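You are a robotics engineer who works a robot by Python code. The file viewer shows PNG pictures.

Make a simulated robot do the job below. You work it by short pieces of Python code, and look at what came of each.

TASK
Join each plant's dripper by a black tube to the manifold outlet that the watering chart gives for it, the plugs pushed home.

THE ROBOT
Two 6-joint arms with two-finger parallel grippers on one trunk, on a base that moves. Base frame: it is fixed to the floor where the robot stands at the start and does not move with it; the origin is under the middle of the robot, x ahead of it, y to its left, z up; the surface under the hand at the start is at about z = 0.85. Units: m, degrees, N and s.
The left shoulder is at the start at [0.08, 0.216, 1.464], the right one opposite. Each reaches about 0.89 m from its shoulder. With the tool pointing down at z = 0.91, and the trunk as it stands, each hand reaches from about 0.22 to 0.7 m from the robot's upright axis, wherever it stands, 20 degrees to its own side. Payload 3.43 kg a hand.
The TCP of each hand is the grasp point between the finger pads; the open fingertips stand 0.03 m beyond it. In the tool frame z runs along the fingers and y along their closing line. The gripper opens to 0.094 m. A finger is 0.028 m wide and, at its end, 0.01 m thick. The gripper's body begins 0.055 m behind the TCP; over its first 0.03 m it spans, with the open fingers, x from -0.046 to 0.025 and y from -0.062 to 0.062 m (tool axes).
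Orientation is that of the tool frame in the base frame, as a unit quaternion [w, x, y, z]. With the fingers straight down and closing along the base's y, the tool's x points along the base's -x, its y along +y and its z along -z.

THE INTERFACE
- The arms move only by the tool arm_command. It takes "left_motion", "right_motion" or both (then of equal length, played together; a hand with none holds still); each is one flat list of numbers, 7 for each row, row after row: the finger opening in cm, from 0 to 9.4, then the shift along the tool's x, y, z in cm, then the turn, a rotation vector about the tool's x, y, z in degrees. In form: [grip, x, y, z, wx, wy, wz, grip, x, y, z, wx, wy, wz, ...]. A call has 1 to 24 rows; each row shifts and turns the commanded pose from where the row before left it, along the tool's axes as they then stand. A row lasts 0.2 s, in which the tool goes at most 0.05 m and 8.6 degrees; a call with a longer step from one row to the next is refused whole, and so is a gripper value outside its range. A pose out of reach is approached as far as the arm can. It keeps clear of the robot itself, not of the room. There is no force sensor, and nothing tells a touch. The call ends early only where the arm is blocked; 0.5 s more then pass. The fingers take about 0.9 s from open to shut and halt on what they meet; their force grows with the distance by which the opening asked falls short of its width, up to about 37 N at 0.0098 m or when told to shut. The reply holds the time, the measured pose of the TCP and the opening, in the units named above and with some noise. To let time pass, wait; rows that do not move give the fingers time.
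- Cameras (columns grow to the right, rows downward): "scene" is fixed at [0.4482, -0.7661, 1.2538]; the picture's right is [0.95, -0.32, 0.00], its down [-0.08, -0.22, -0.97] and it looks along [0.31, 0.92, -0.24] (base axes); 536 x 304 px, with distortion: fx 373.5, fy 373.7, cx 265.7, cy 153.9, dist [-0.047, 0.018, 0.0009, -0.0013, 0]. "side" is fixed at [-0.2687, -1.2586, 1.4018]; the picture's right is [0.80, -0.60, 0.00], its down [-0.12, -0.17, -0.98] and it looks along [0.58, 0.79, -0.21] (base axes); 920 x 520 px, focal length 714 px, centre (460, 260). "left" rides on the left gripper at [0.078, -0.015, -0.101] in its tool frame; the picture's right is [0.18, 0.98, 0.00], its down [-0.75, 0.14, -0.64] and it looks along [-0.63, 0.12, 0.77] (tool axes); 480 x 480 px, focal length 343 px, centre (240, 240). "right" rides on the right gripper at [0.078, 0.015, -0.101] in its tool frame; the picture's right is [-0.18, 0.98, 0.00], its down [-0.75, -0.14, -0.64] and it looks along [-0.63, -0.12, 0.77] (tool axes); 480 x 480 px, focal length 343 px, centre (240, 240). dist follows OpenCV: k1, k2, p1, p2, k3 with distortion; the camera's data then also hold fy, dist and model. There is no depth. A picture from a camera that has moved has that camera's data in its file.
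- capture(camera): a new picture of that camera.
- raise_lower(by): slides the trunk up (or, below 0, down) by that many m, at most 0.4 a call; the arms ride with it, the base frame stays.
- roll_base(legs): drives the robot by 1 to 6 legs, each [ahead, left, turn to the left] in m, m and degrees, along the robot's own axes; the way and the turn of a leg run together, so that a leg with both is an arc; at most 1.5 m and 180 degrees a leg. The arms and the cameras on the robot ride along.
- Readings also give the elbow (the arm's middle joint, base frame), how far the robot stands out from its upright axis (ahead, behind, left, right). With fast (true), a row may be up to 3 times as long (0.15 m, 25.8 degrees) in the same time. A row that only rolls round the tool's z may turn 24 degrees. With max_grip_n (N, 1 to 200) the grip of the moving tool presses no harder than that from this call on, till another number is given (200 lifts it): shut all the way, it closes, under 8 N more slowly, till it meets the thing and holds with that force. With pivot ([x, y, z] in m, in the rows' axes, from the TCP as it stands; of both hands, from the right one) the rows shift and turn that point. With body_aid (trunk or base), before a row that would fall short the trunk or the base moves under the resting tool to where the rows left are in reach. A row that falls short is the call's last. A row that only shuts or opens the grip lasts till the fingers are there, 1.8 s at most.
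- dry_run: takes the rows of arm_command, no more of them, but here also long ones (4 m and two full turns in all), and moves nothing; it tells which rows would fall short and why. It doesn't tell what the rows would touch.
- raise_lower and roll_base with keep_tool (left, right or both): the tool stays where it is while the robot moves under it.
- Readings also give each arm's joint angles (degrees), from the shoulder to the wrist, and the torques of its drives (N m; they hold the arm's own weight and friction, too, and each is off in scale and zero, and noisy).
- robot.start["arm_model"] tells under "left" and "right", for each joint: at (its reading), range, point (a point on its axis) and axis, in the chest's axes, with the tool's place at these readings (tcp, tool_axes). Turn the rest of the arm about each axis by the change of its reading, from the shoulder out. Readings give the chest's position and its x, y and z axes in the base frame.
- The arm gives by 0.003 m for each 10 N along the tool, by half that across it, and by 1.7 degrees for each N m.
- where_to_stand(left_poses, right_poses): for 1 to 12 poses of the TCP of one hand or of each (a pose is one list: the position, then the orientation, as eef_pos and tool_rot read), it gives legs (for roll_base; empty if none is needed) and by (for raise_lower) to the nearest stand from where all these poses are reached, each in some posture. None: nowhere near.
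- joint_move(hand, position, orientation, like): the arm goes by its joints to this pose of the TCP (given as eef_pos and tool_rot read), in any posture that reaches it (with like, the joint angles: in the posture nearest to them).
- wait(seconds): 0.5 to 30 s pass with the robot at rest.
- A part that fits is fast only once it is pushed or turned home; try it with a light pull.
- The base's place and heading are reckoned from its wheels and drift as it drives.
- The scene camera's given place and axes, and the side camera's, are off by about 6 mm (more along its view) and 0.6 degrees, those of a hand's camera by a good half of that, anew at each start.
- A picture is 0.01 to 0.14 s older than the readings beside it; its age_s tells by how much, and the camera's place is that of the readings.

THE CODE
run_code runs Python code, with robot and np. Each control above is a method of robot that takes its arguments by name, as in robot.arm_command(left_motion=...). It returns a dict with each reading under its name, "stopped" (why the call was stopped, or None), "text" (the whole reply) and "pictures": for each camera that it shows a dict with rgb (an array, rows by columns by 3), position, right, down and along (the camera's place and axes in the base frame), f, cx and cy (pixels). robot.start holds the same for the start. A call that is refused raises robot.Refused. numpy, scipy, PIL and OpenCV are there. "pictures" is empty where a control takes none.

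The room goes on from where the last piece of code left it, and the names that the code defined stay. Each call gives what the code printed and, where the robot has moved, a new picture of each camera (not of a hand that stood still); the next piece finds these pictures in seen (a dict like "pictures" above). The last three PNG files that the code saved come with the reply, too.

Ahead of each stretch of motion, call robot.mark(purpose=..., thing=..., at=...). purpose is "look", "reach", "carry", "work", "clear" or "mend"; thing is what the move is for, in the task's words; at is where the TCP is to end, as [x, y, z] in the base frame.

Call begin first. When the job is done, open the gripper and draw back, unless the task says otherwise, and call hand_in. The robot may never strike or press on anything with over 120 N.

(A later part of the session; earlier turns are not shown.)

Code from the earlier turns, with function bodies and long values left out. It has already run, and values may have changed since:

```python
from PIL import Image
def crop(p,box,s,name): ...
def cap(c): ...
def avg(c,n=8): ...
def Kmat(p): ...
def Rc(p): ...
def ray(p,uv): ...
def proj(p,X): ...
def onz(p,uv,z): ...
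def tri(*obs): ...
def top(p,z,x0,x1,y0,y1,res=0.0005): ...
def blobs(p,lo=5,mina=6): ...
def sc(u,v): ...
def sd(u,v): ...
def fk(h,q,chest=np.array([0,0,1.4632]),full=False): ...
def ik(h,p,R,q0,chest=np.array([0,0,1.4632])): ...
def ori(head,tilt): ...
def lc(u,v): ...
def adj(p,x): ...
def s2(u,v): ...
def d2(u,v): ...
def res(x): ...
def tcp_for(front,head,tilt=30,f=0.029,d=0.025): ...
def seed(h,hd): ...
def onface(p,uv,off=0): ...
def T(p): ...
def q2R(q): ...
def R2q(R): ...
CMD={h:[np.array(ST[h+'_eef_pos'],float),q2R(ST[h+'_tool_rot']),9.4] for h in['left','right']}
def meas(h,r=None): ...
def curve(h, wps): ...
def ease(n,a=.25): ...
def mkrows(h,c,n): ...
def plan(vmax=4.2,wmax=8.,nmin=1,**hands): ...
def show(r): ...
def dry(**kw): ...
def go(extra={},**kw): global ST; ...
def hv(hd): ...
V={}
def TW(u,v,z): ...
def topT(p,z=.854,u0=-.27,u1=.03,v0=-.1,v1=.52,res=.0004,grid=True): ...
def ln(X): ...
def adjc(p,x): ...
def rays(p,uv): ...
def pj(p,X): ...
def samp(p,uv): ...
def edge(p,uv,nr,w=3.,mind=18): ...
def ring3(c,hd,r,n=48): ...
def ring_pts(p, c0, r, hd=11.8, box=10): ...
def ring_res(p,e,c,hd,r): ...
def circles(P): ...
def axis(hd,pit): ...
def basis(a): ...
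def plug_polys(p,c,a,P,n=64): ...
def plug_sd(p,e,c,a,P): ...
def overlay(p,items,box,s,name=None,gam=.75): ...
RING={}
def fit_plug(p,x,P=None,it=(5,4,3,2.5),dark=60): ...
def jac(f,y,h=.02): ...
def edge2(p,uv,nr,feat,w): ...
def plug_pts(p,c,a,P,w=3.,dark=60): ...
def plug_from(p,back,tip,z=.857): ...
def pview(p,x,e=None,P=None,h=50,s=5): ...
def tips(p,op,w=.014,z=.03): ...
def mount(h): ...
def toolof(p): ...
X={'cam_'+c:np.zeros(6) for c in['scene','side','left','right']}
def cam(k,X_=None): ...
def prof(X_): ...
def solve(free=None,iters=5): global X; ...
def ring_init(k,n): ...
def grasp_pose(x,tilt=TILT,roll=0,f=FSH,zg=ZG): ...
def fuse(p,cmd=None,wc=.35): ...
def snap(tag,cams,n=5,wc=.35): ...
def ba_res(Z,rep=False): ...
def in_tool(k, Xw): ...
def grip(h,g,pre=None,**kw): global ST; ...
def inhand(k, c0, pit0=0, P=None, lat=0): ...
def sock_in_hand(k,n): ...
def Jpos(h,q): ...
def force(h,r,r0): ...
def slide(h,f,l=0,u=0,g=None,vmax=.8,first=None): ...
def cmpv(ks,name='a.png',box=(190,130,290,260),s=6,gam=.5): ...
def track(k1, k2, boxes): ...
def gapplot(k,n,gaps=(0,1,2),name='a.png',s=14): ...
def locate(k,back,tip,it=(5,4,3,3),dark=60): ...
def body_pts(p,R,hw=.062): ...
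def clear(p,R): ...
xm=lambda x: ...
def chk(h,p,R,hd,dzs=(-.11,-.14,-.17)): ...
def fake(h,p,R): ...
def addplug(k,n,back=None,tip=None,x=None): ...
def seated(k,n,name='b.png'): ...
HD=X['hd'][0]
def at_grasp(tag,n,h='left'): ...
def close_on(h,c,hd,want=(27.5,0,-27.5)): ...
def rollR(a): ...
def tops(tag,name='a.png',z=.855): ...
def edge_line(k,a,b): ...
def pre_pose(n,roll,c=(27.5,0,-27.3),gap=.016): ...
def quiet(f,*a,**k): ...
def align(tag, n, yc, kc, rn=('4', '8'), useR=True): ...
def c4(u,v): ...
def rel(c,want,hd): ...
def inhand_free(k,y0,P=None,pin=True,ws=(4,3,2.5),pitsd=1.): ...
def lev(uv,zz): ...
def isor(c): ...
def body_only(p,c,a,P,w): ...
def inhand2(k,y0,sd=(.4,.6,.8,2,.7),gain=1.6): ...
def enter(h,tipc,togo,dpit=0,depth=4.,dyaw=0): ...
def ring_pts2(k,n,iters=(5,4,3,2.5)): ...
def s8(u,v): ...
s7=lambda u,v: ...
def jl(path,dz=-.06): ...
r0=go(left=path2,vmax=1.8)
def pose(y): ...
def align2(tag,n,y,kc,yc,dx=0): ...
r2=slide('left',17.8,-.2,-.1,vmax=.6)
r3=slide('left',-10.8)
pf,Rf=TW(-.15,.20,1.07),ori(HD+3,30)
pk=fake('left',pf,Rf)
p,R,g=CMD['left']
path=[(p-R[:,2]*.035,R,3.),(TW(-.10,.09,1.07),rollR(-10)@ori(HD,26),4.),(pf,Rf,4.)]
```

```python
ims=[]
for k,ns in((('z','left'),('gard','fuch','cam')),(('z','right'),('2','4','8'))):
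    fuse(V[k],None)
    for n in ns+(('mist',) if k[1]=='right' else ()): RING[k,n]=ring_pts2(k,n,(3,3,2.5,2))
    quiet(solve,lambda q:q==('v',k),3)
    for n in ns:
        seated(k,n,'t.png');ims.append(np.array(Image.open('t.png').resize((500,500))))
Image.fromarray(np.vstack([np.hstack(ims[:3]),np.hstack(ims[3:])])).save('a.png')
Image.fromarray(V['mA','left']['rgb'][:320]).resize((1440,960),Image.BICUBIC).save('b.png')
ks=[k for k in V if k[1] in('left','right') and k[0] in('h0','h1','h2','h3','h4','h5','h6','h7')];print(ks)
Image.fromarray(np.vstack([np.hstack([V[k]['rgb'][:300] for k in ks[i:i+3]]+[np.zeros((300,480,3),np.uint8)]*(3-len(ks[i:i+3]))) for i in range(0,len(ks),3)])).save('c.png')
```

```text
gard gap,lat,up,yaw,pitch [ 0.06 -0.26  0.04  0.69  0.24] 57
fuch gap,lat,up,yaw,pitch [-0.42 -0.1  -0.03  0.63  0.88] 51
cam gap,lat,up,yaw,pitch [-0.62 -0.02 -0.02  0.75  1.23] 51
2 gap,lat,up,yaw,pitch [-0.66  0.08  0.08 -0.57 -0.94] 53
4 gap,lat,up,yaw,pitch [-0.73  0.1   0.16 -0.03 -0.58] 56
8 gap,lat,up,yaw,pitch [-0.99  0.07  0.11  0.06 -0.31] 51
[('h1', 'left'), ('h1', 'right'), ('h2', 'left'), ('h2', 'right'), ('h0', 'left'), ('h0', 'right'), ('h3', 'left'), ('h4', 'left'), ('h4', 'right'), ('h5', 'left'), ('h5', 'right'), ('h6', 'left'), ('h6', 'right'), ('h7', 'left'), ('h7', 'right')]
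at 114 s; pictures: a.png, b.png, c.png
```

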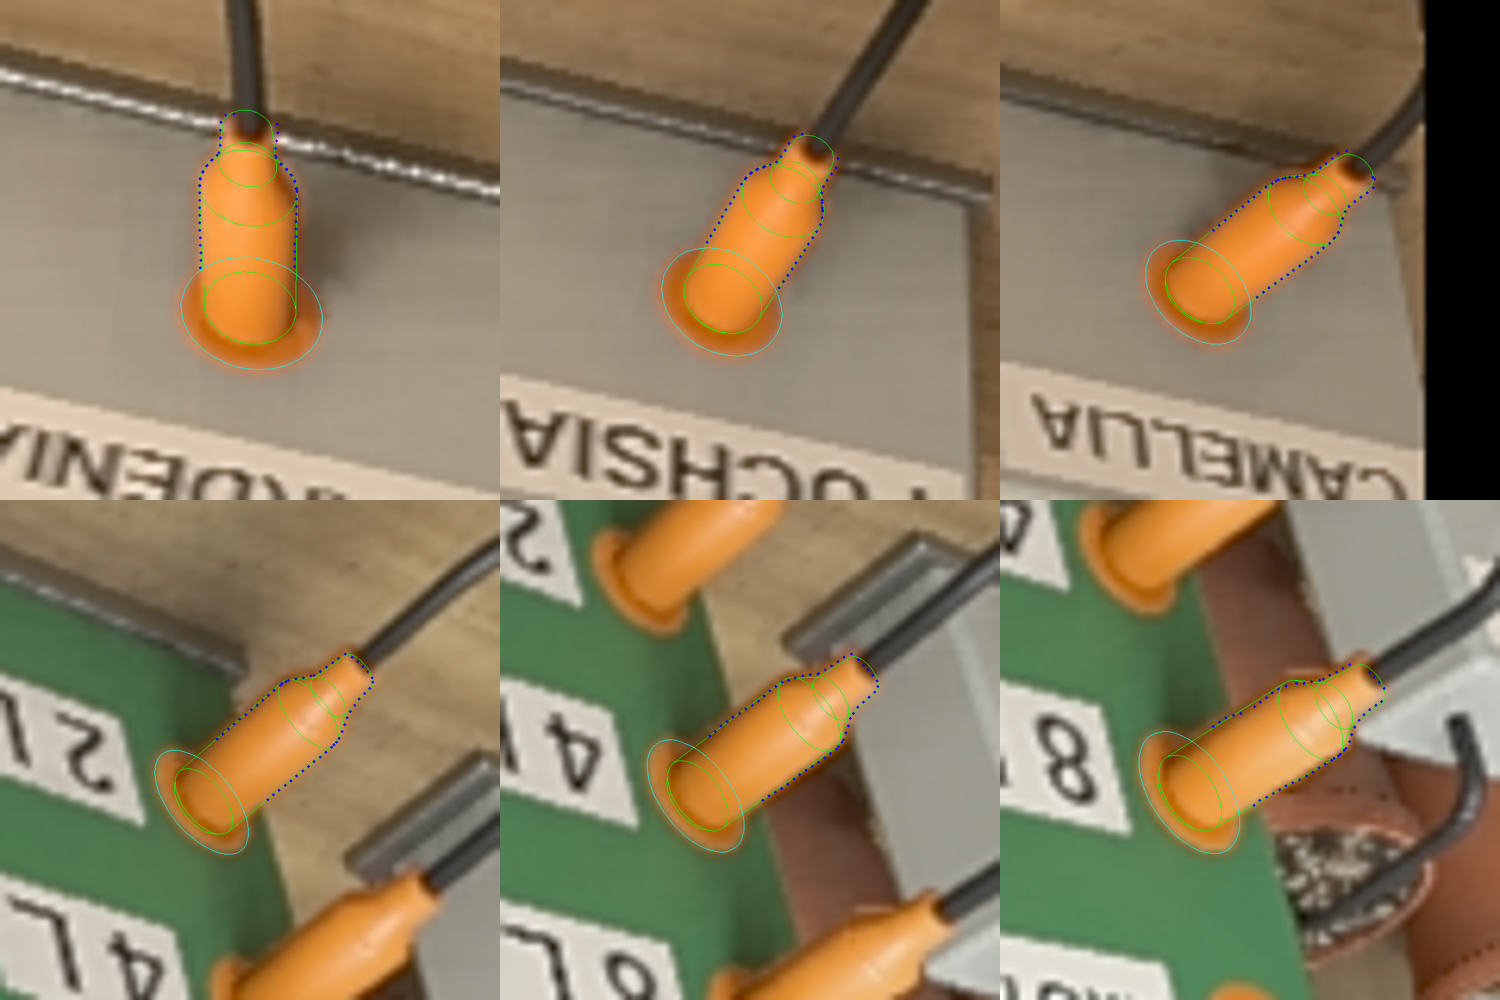

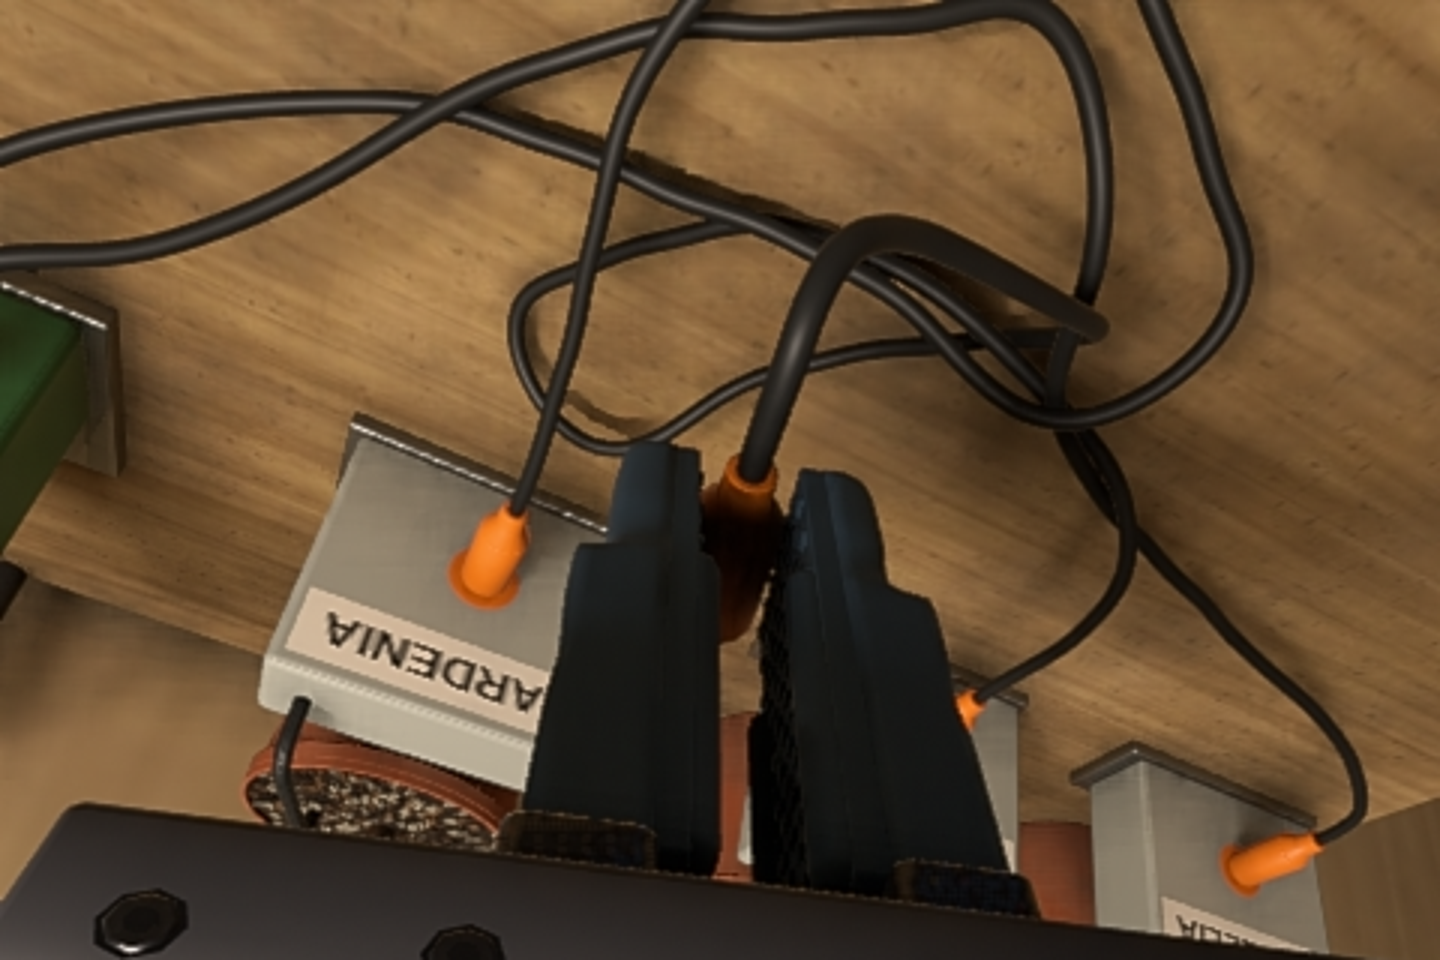

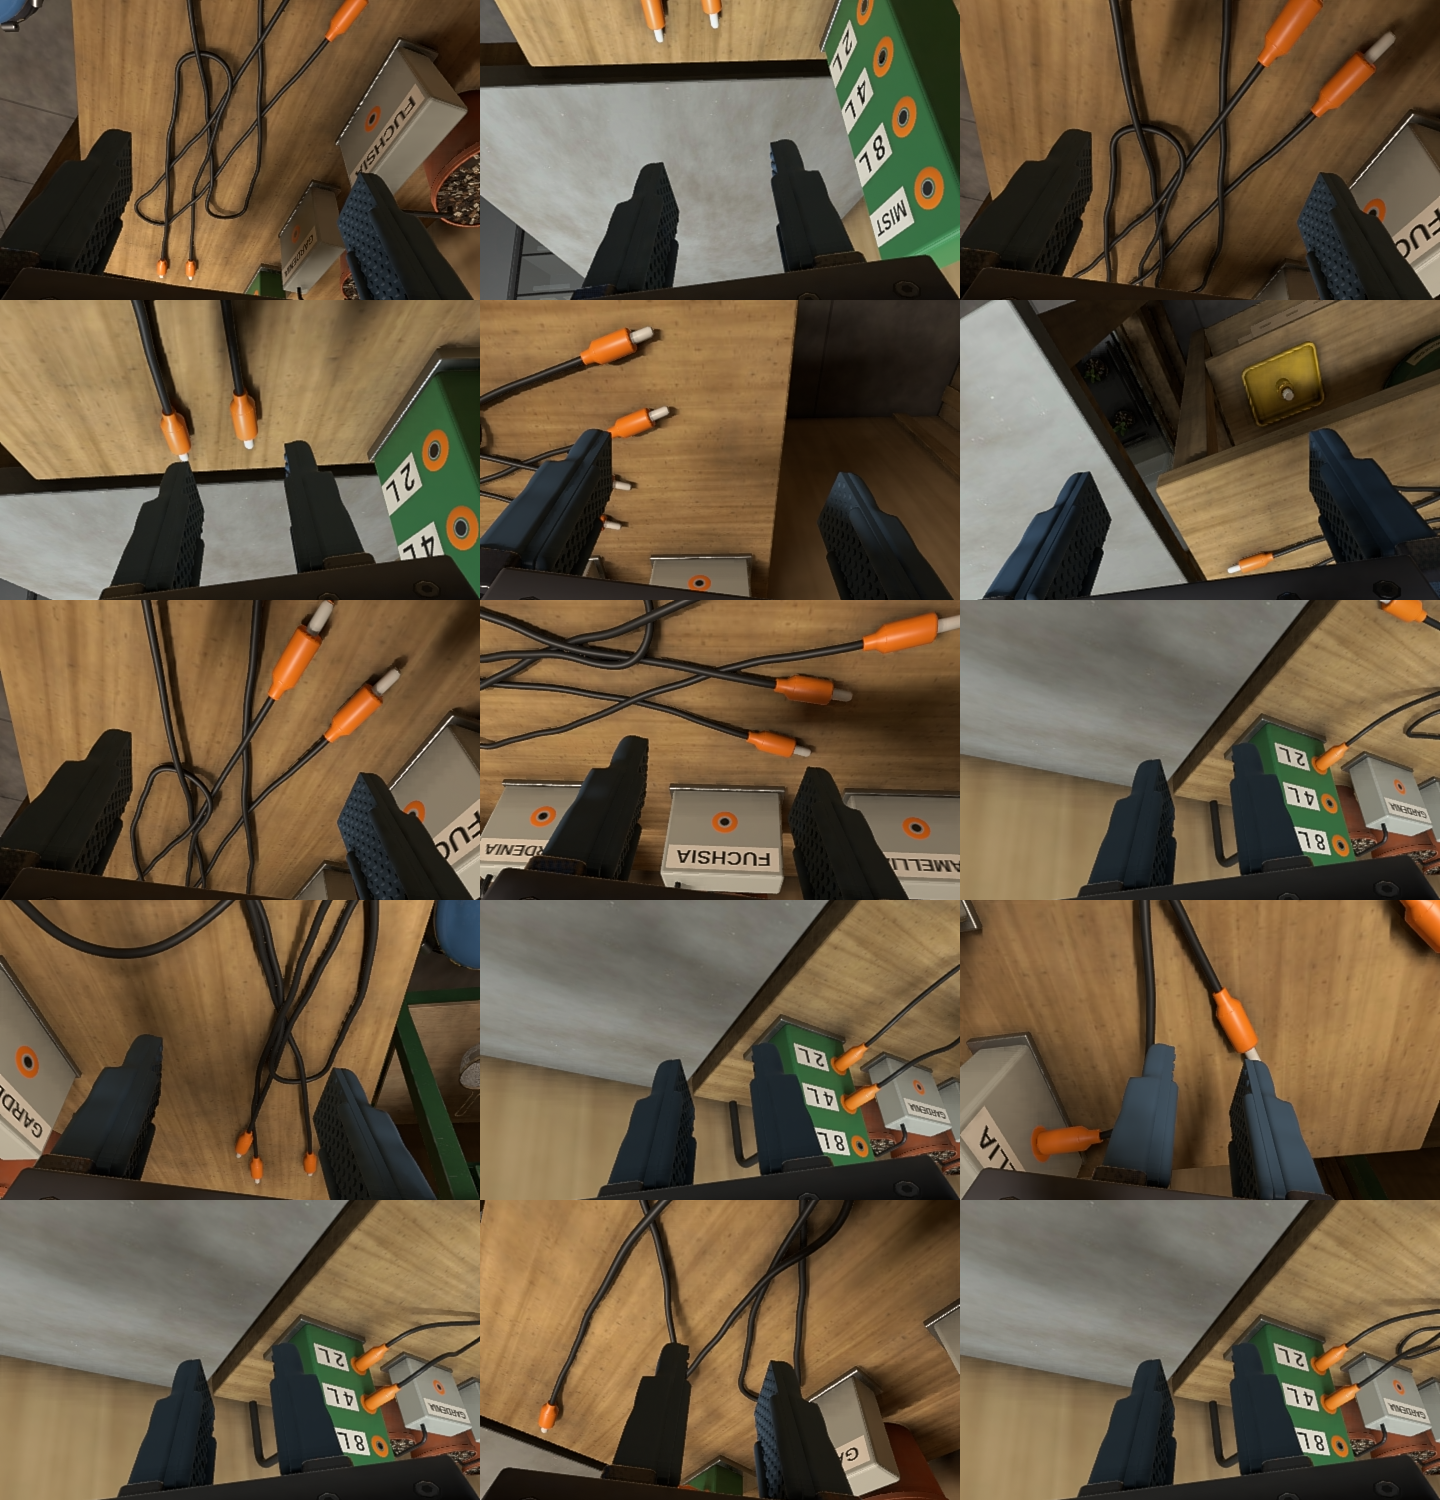

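```python
def z(k,box,s,g=.55):
    a=(255*(V[k]['rgb']/255.)**g).astype(np.uint8);return Image.fromarray(a).crop(box).resize(((box[2]-box[0])*s,(box[3]-box[1])*s),Image.LANCZOS)
z(('mA','left'),(300,80,420,210),9).save('a.png')
a=z(('z','side'),(380,310,430,360),16);b=z(('z','scene'),(185,190,235,240),16)
Image.fromarray(np.hstack([np.array(a),np.array(b)])).save('b.png')
ks=[k for k in V if k[1]=='left'];print([k[0] for k in ks])
sel=[k for k in ks if k[0] in('hC','gC','hC2','gC2','ica','icd','gB','m4','ifa','ifb','hE','gE')]
Image.fromarray(np.vstack([np.hstack([V[k]['rgb'][:300] for k in sel[i:i+3]]+[np.zeros((300,480,3),np.uint8)]*(3-len(sel[i:i+3]))) for i in range(0,len(sel),3)])).save('c.png');print([k[0] for k in sel])
```

```text
['h1', 'h2', 'h0', 'h3', 'h4', 'gD', 'cD', 'm1', 'i4a', 'i4b', 'i4c', 'i4d', 'h5', 'hC', 'gC', 'cC', 'm2', 'hC2', 'gC2', 'gC3', 'cC2', 'm3', 'ica', 'icb', 'icc', 'icd', 'ice', 'h6', 'gB', 'cB', 'm4', 'ifa', 'ifb', 'ifc', 'ifd', 'h7', 'hE', 'gE', 'cE', 'm5', 'e1', 'e2', 'e3', 'e4', 'e5', 'hA', 'gA', 'cA', 'mA', 'a1', 'a2', 'a3', 'a4', 'z']
['hC', 'gC', 'hC2', 'gC2', 'ica', 'icd', 'gB', 'm4', 'ifa', 'ifb', 'hE', 'gE']
at 114 s; pictures: a.png, b.png, c.png
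```

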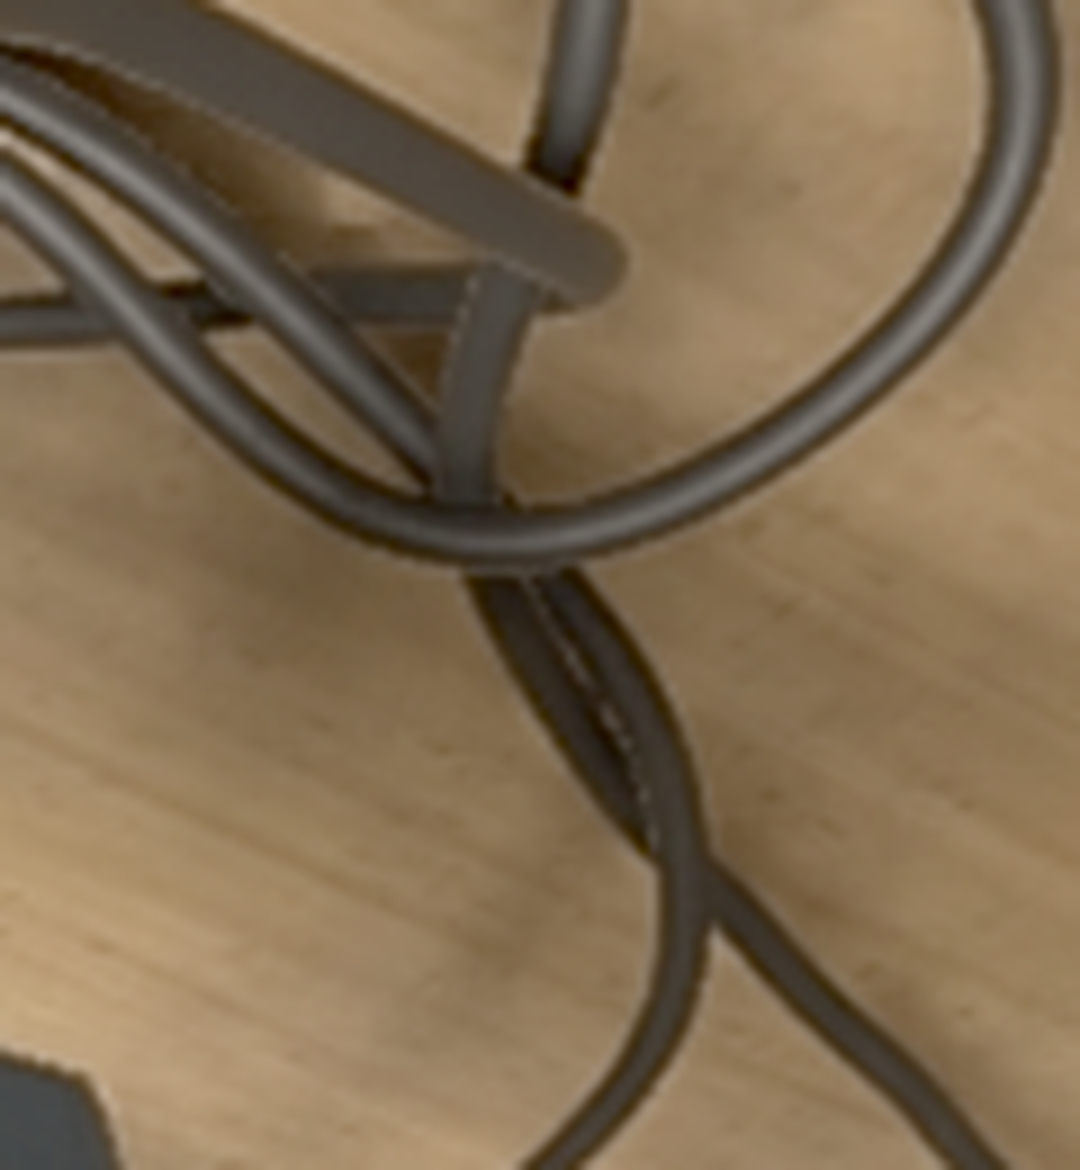

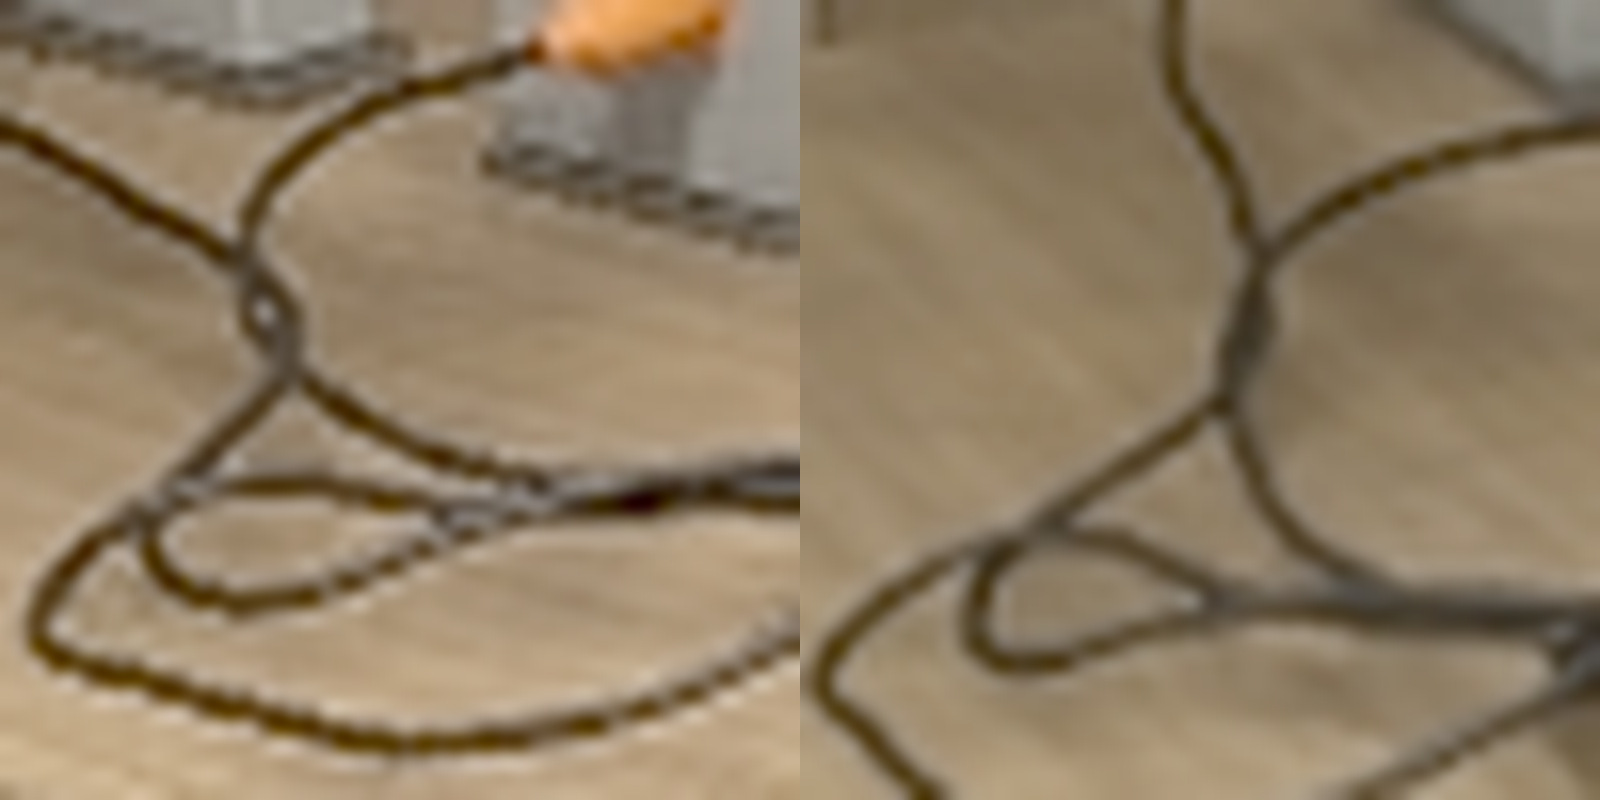

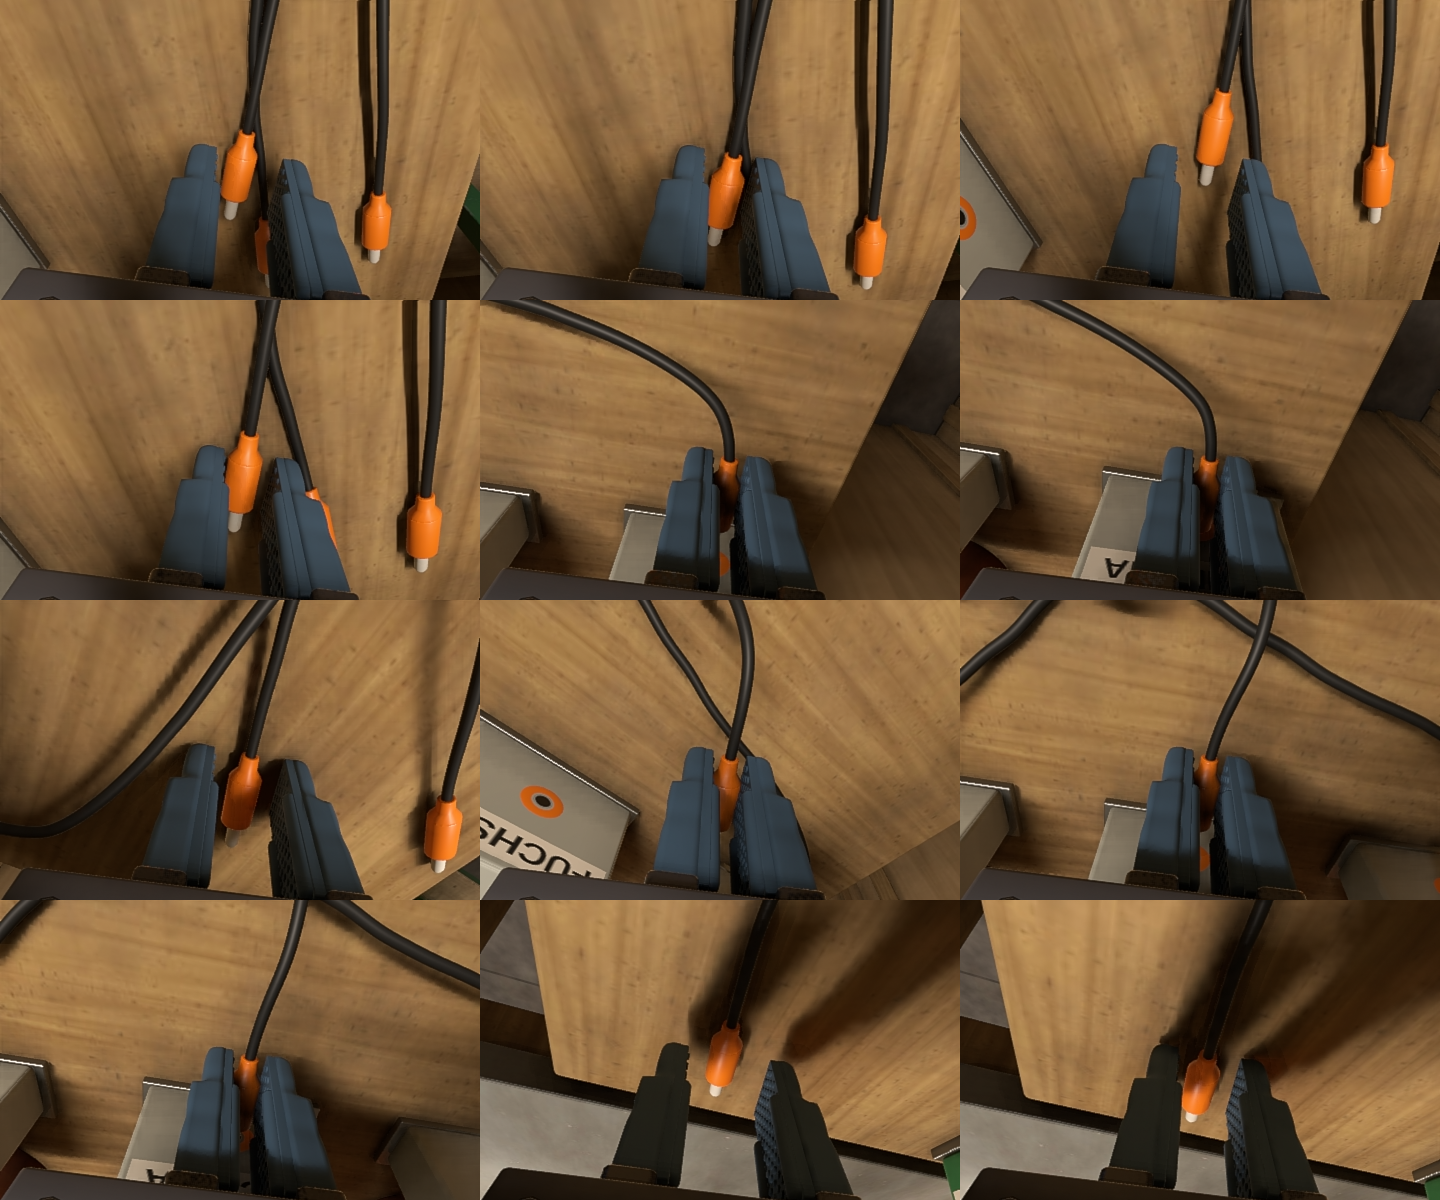

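Request:
hand_in()

```text
Handed in.
```

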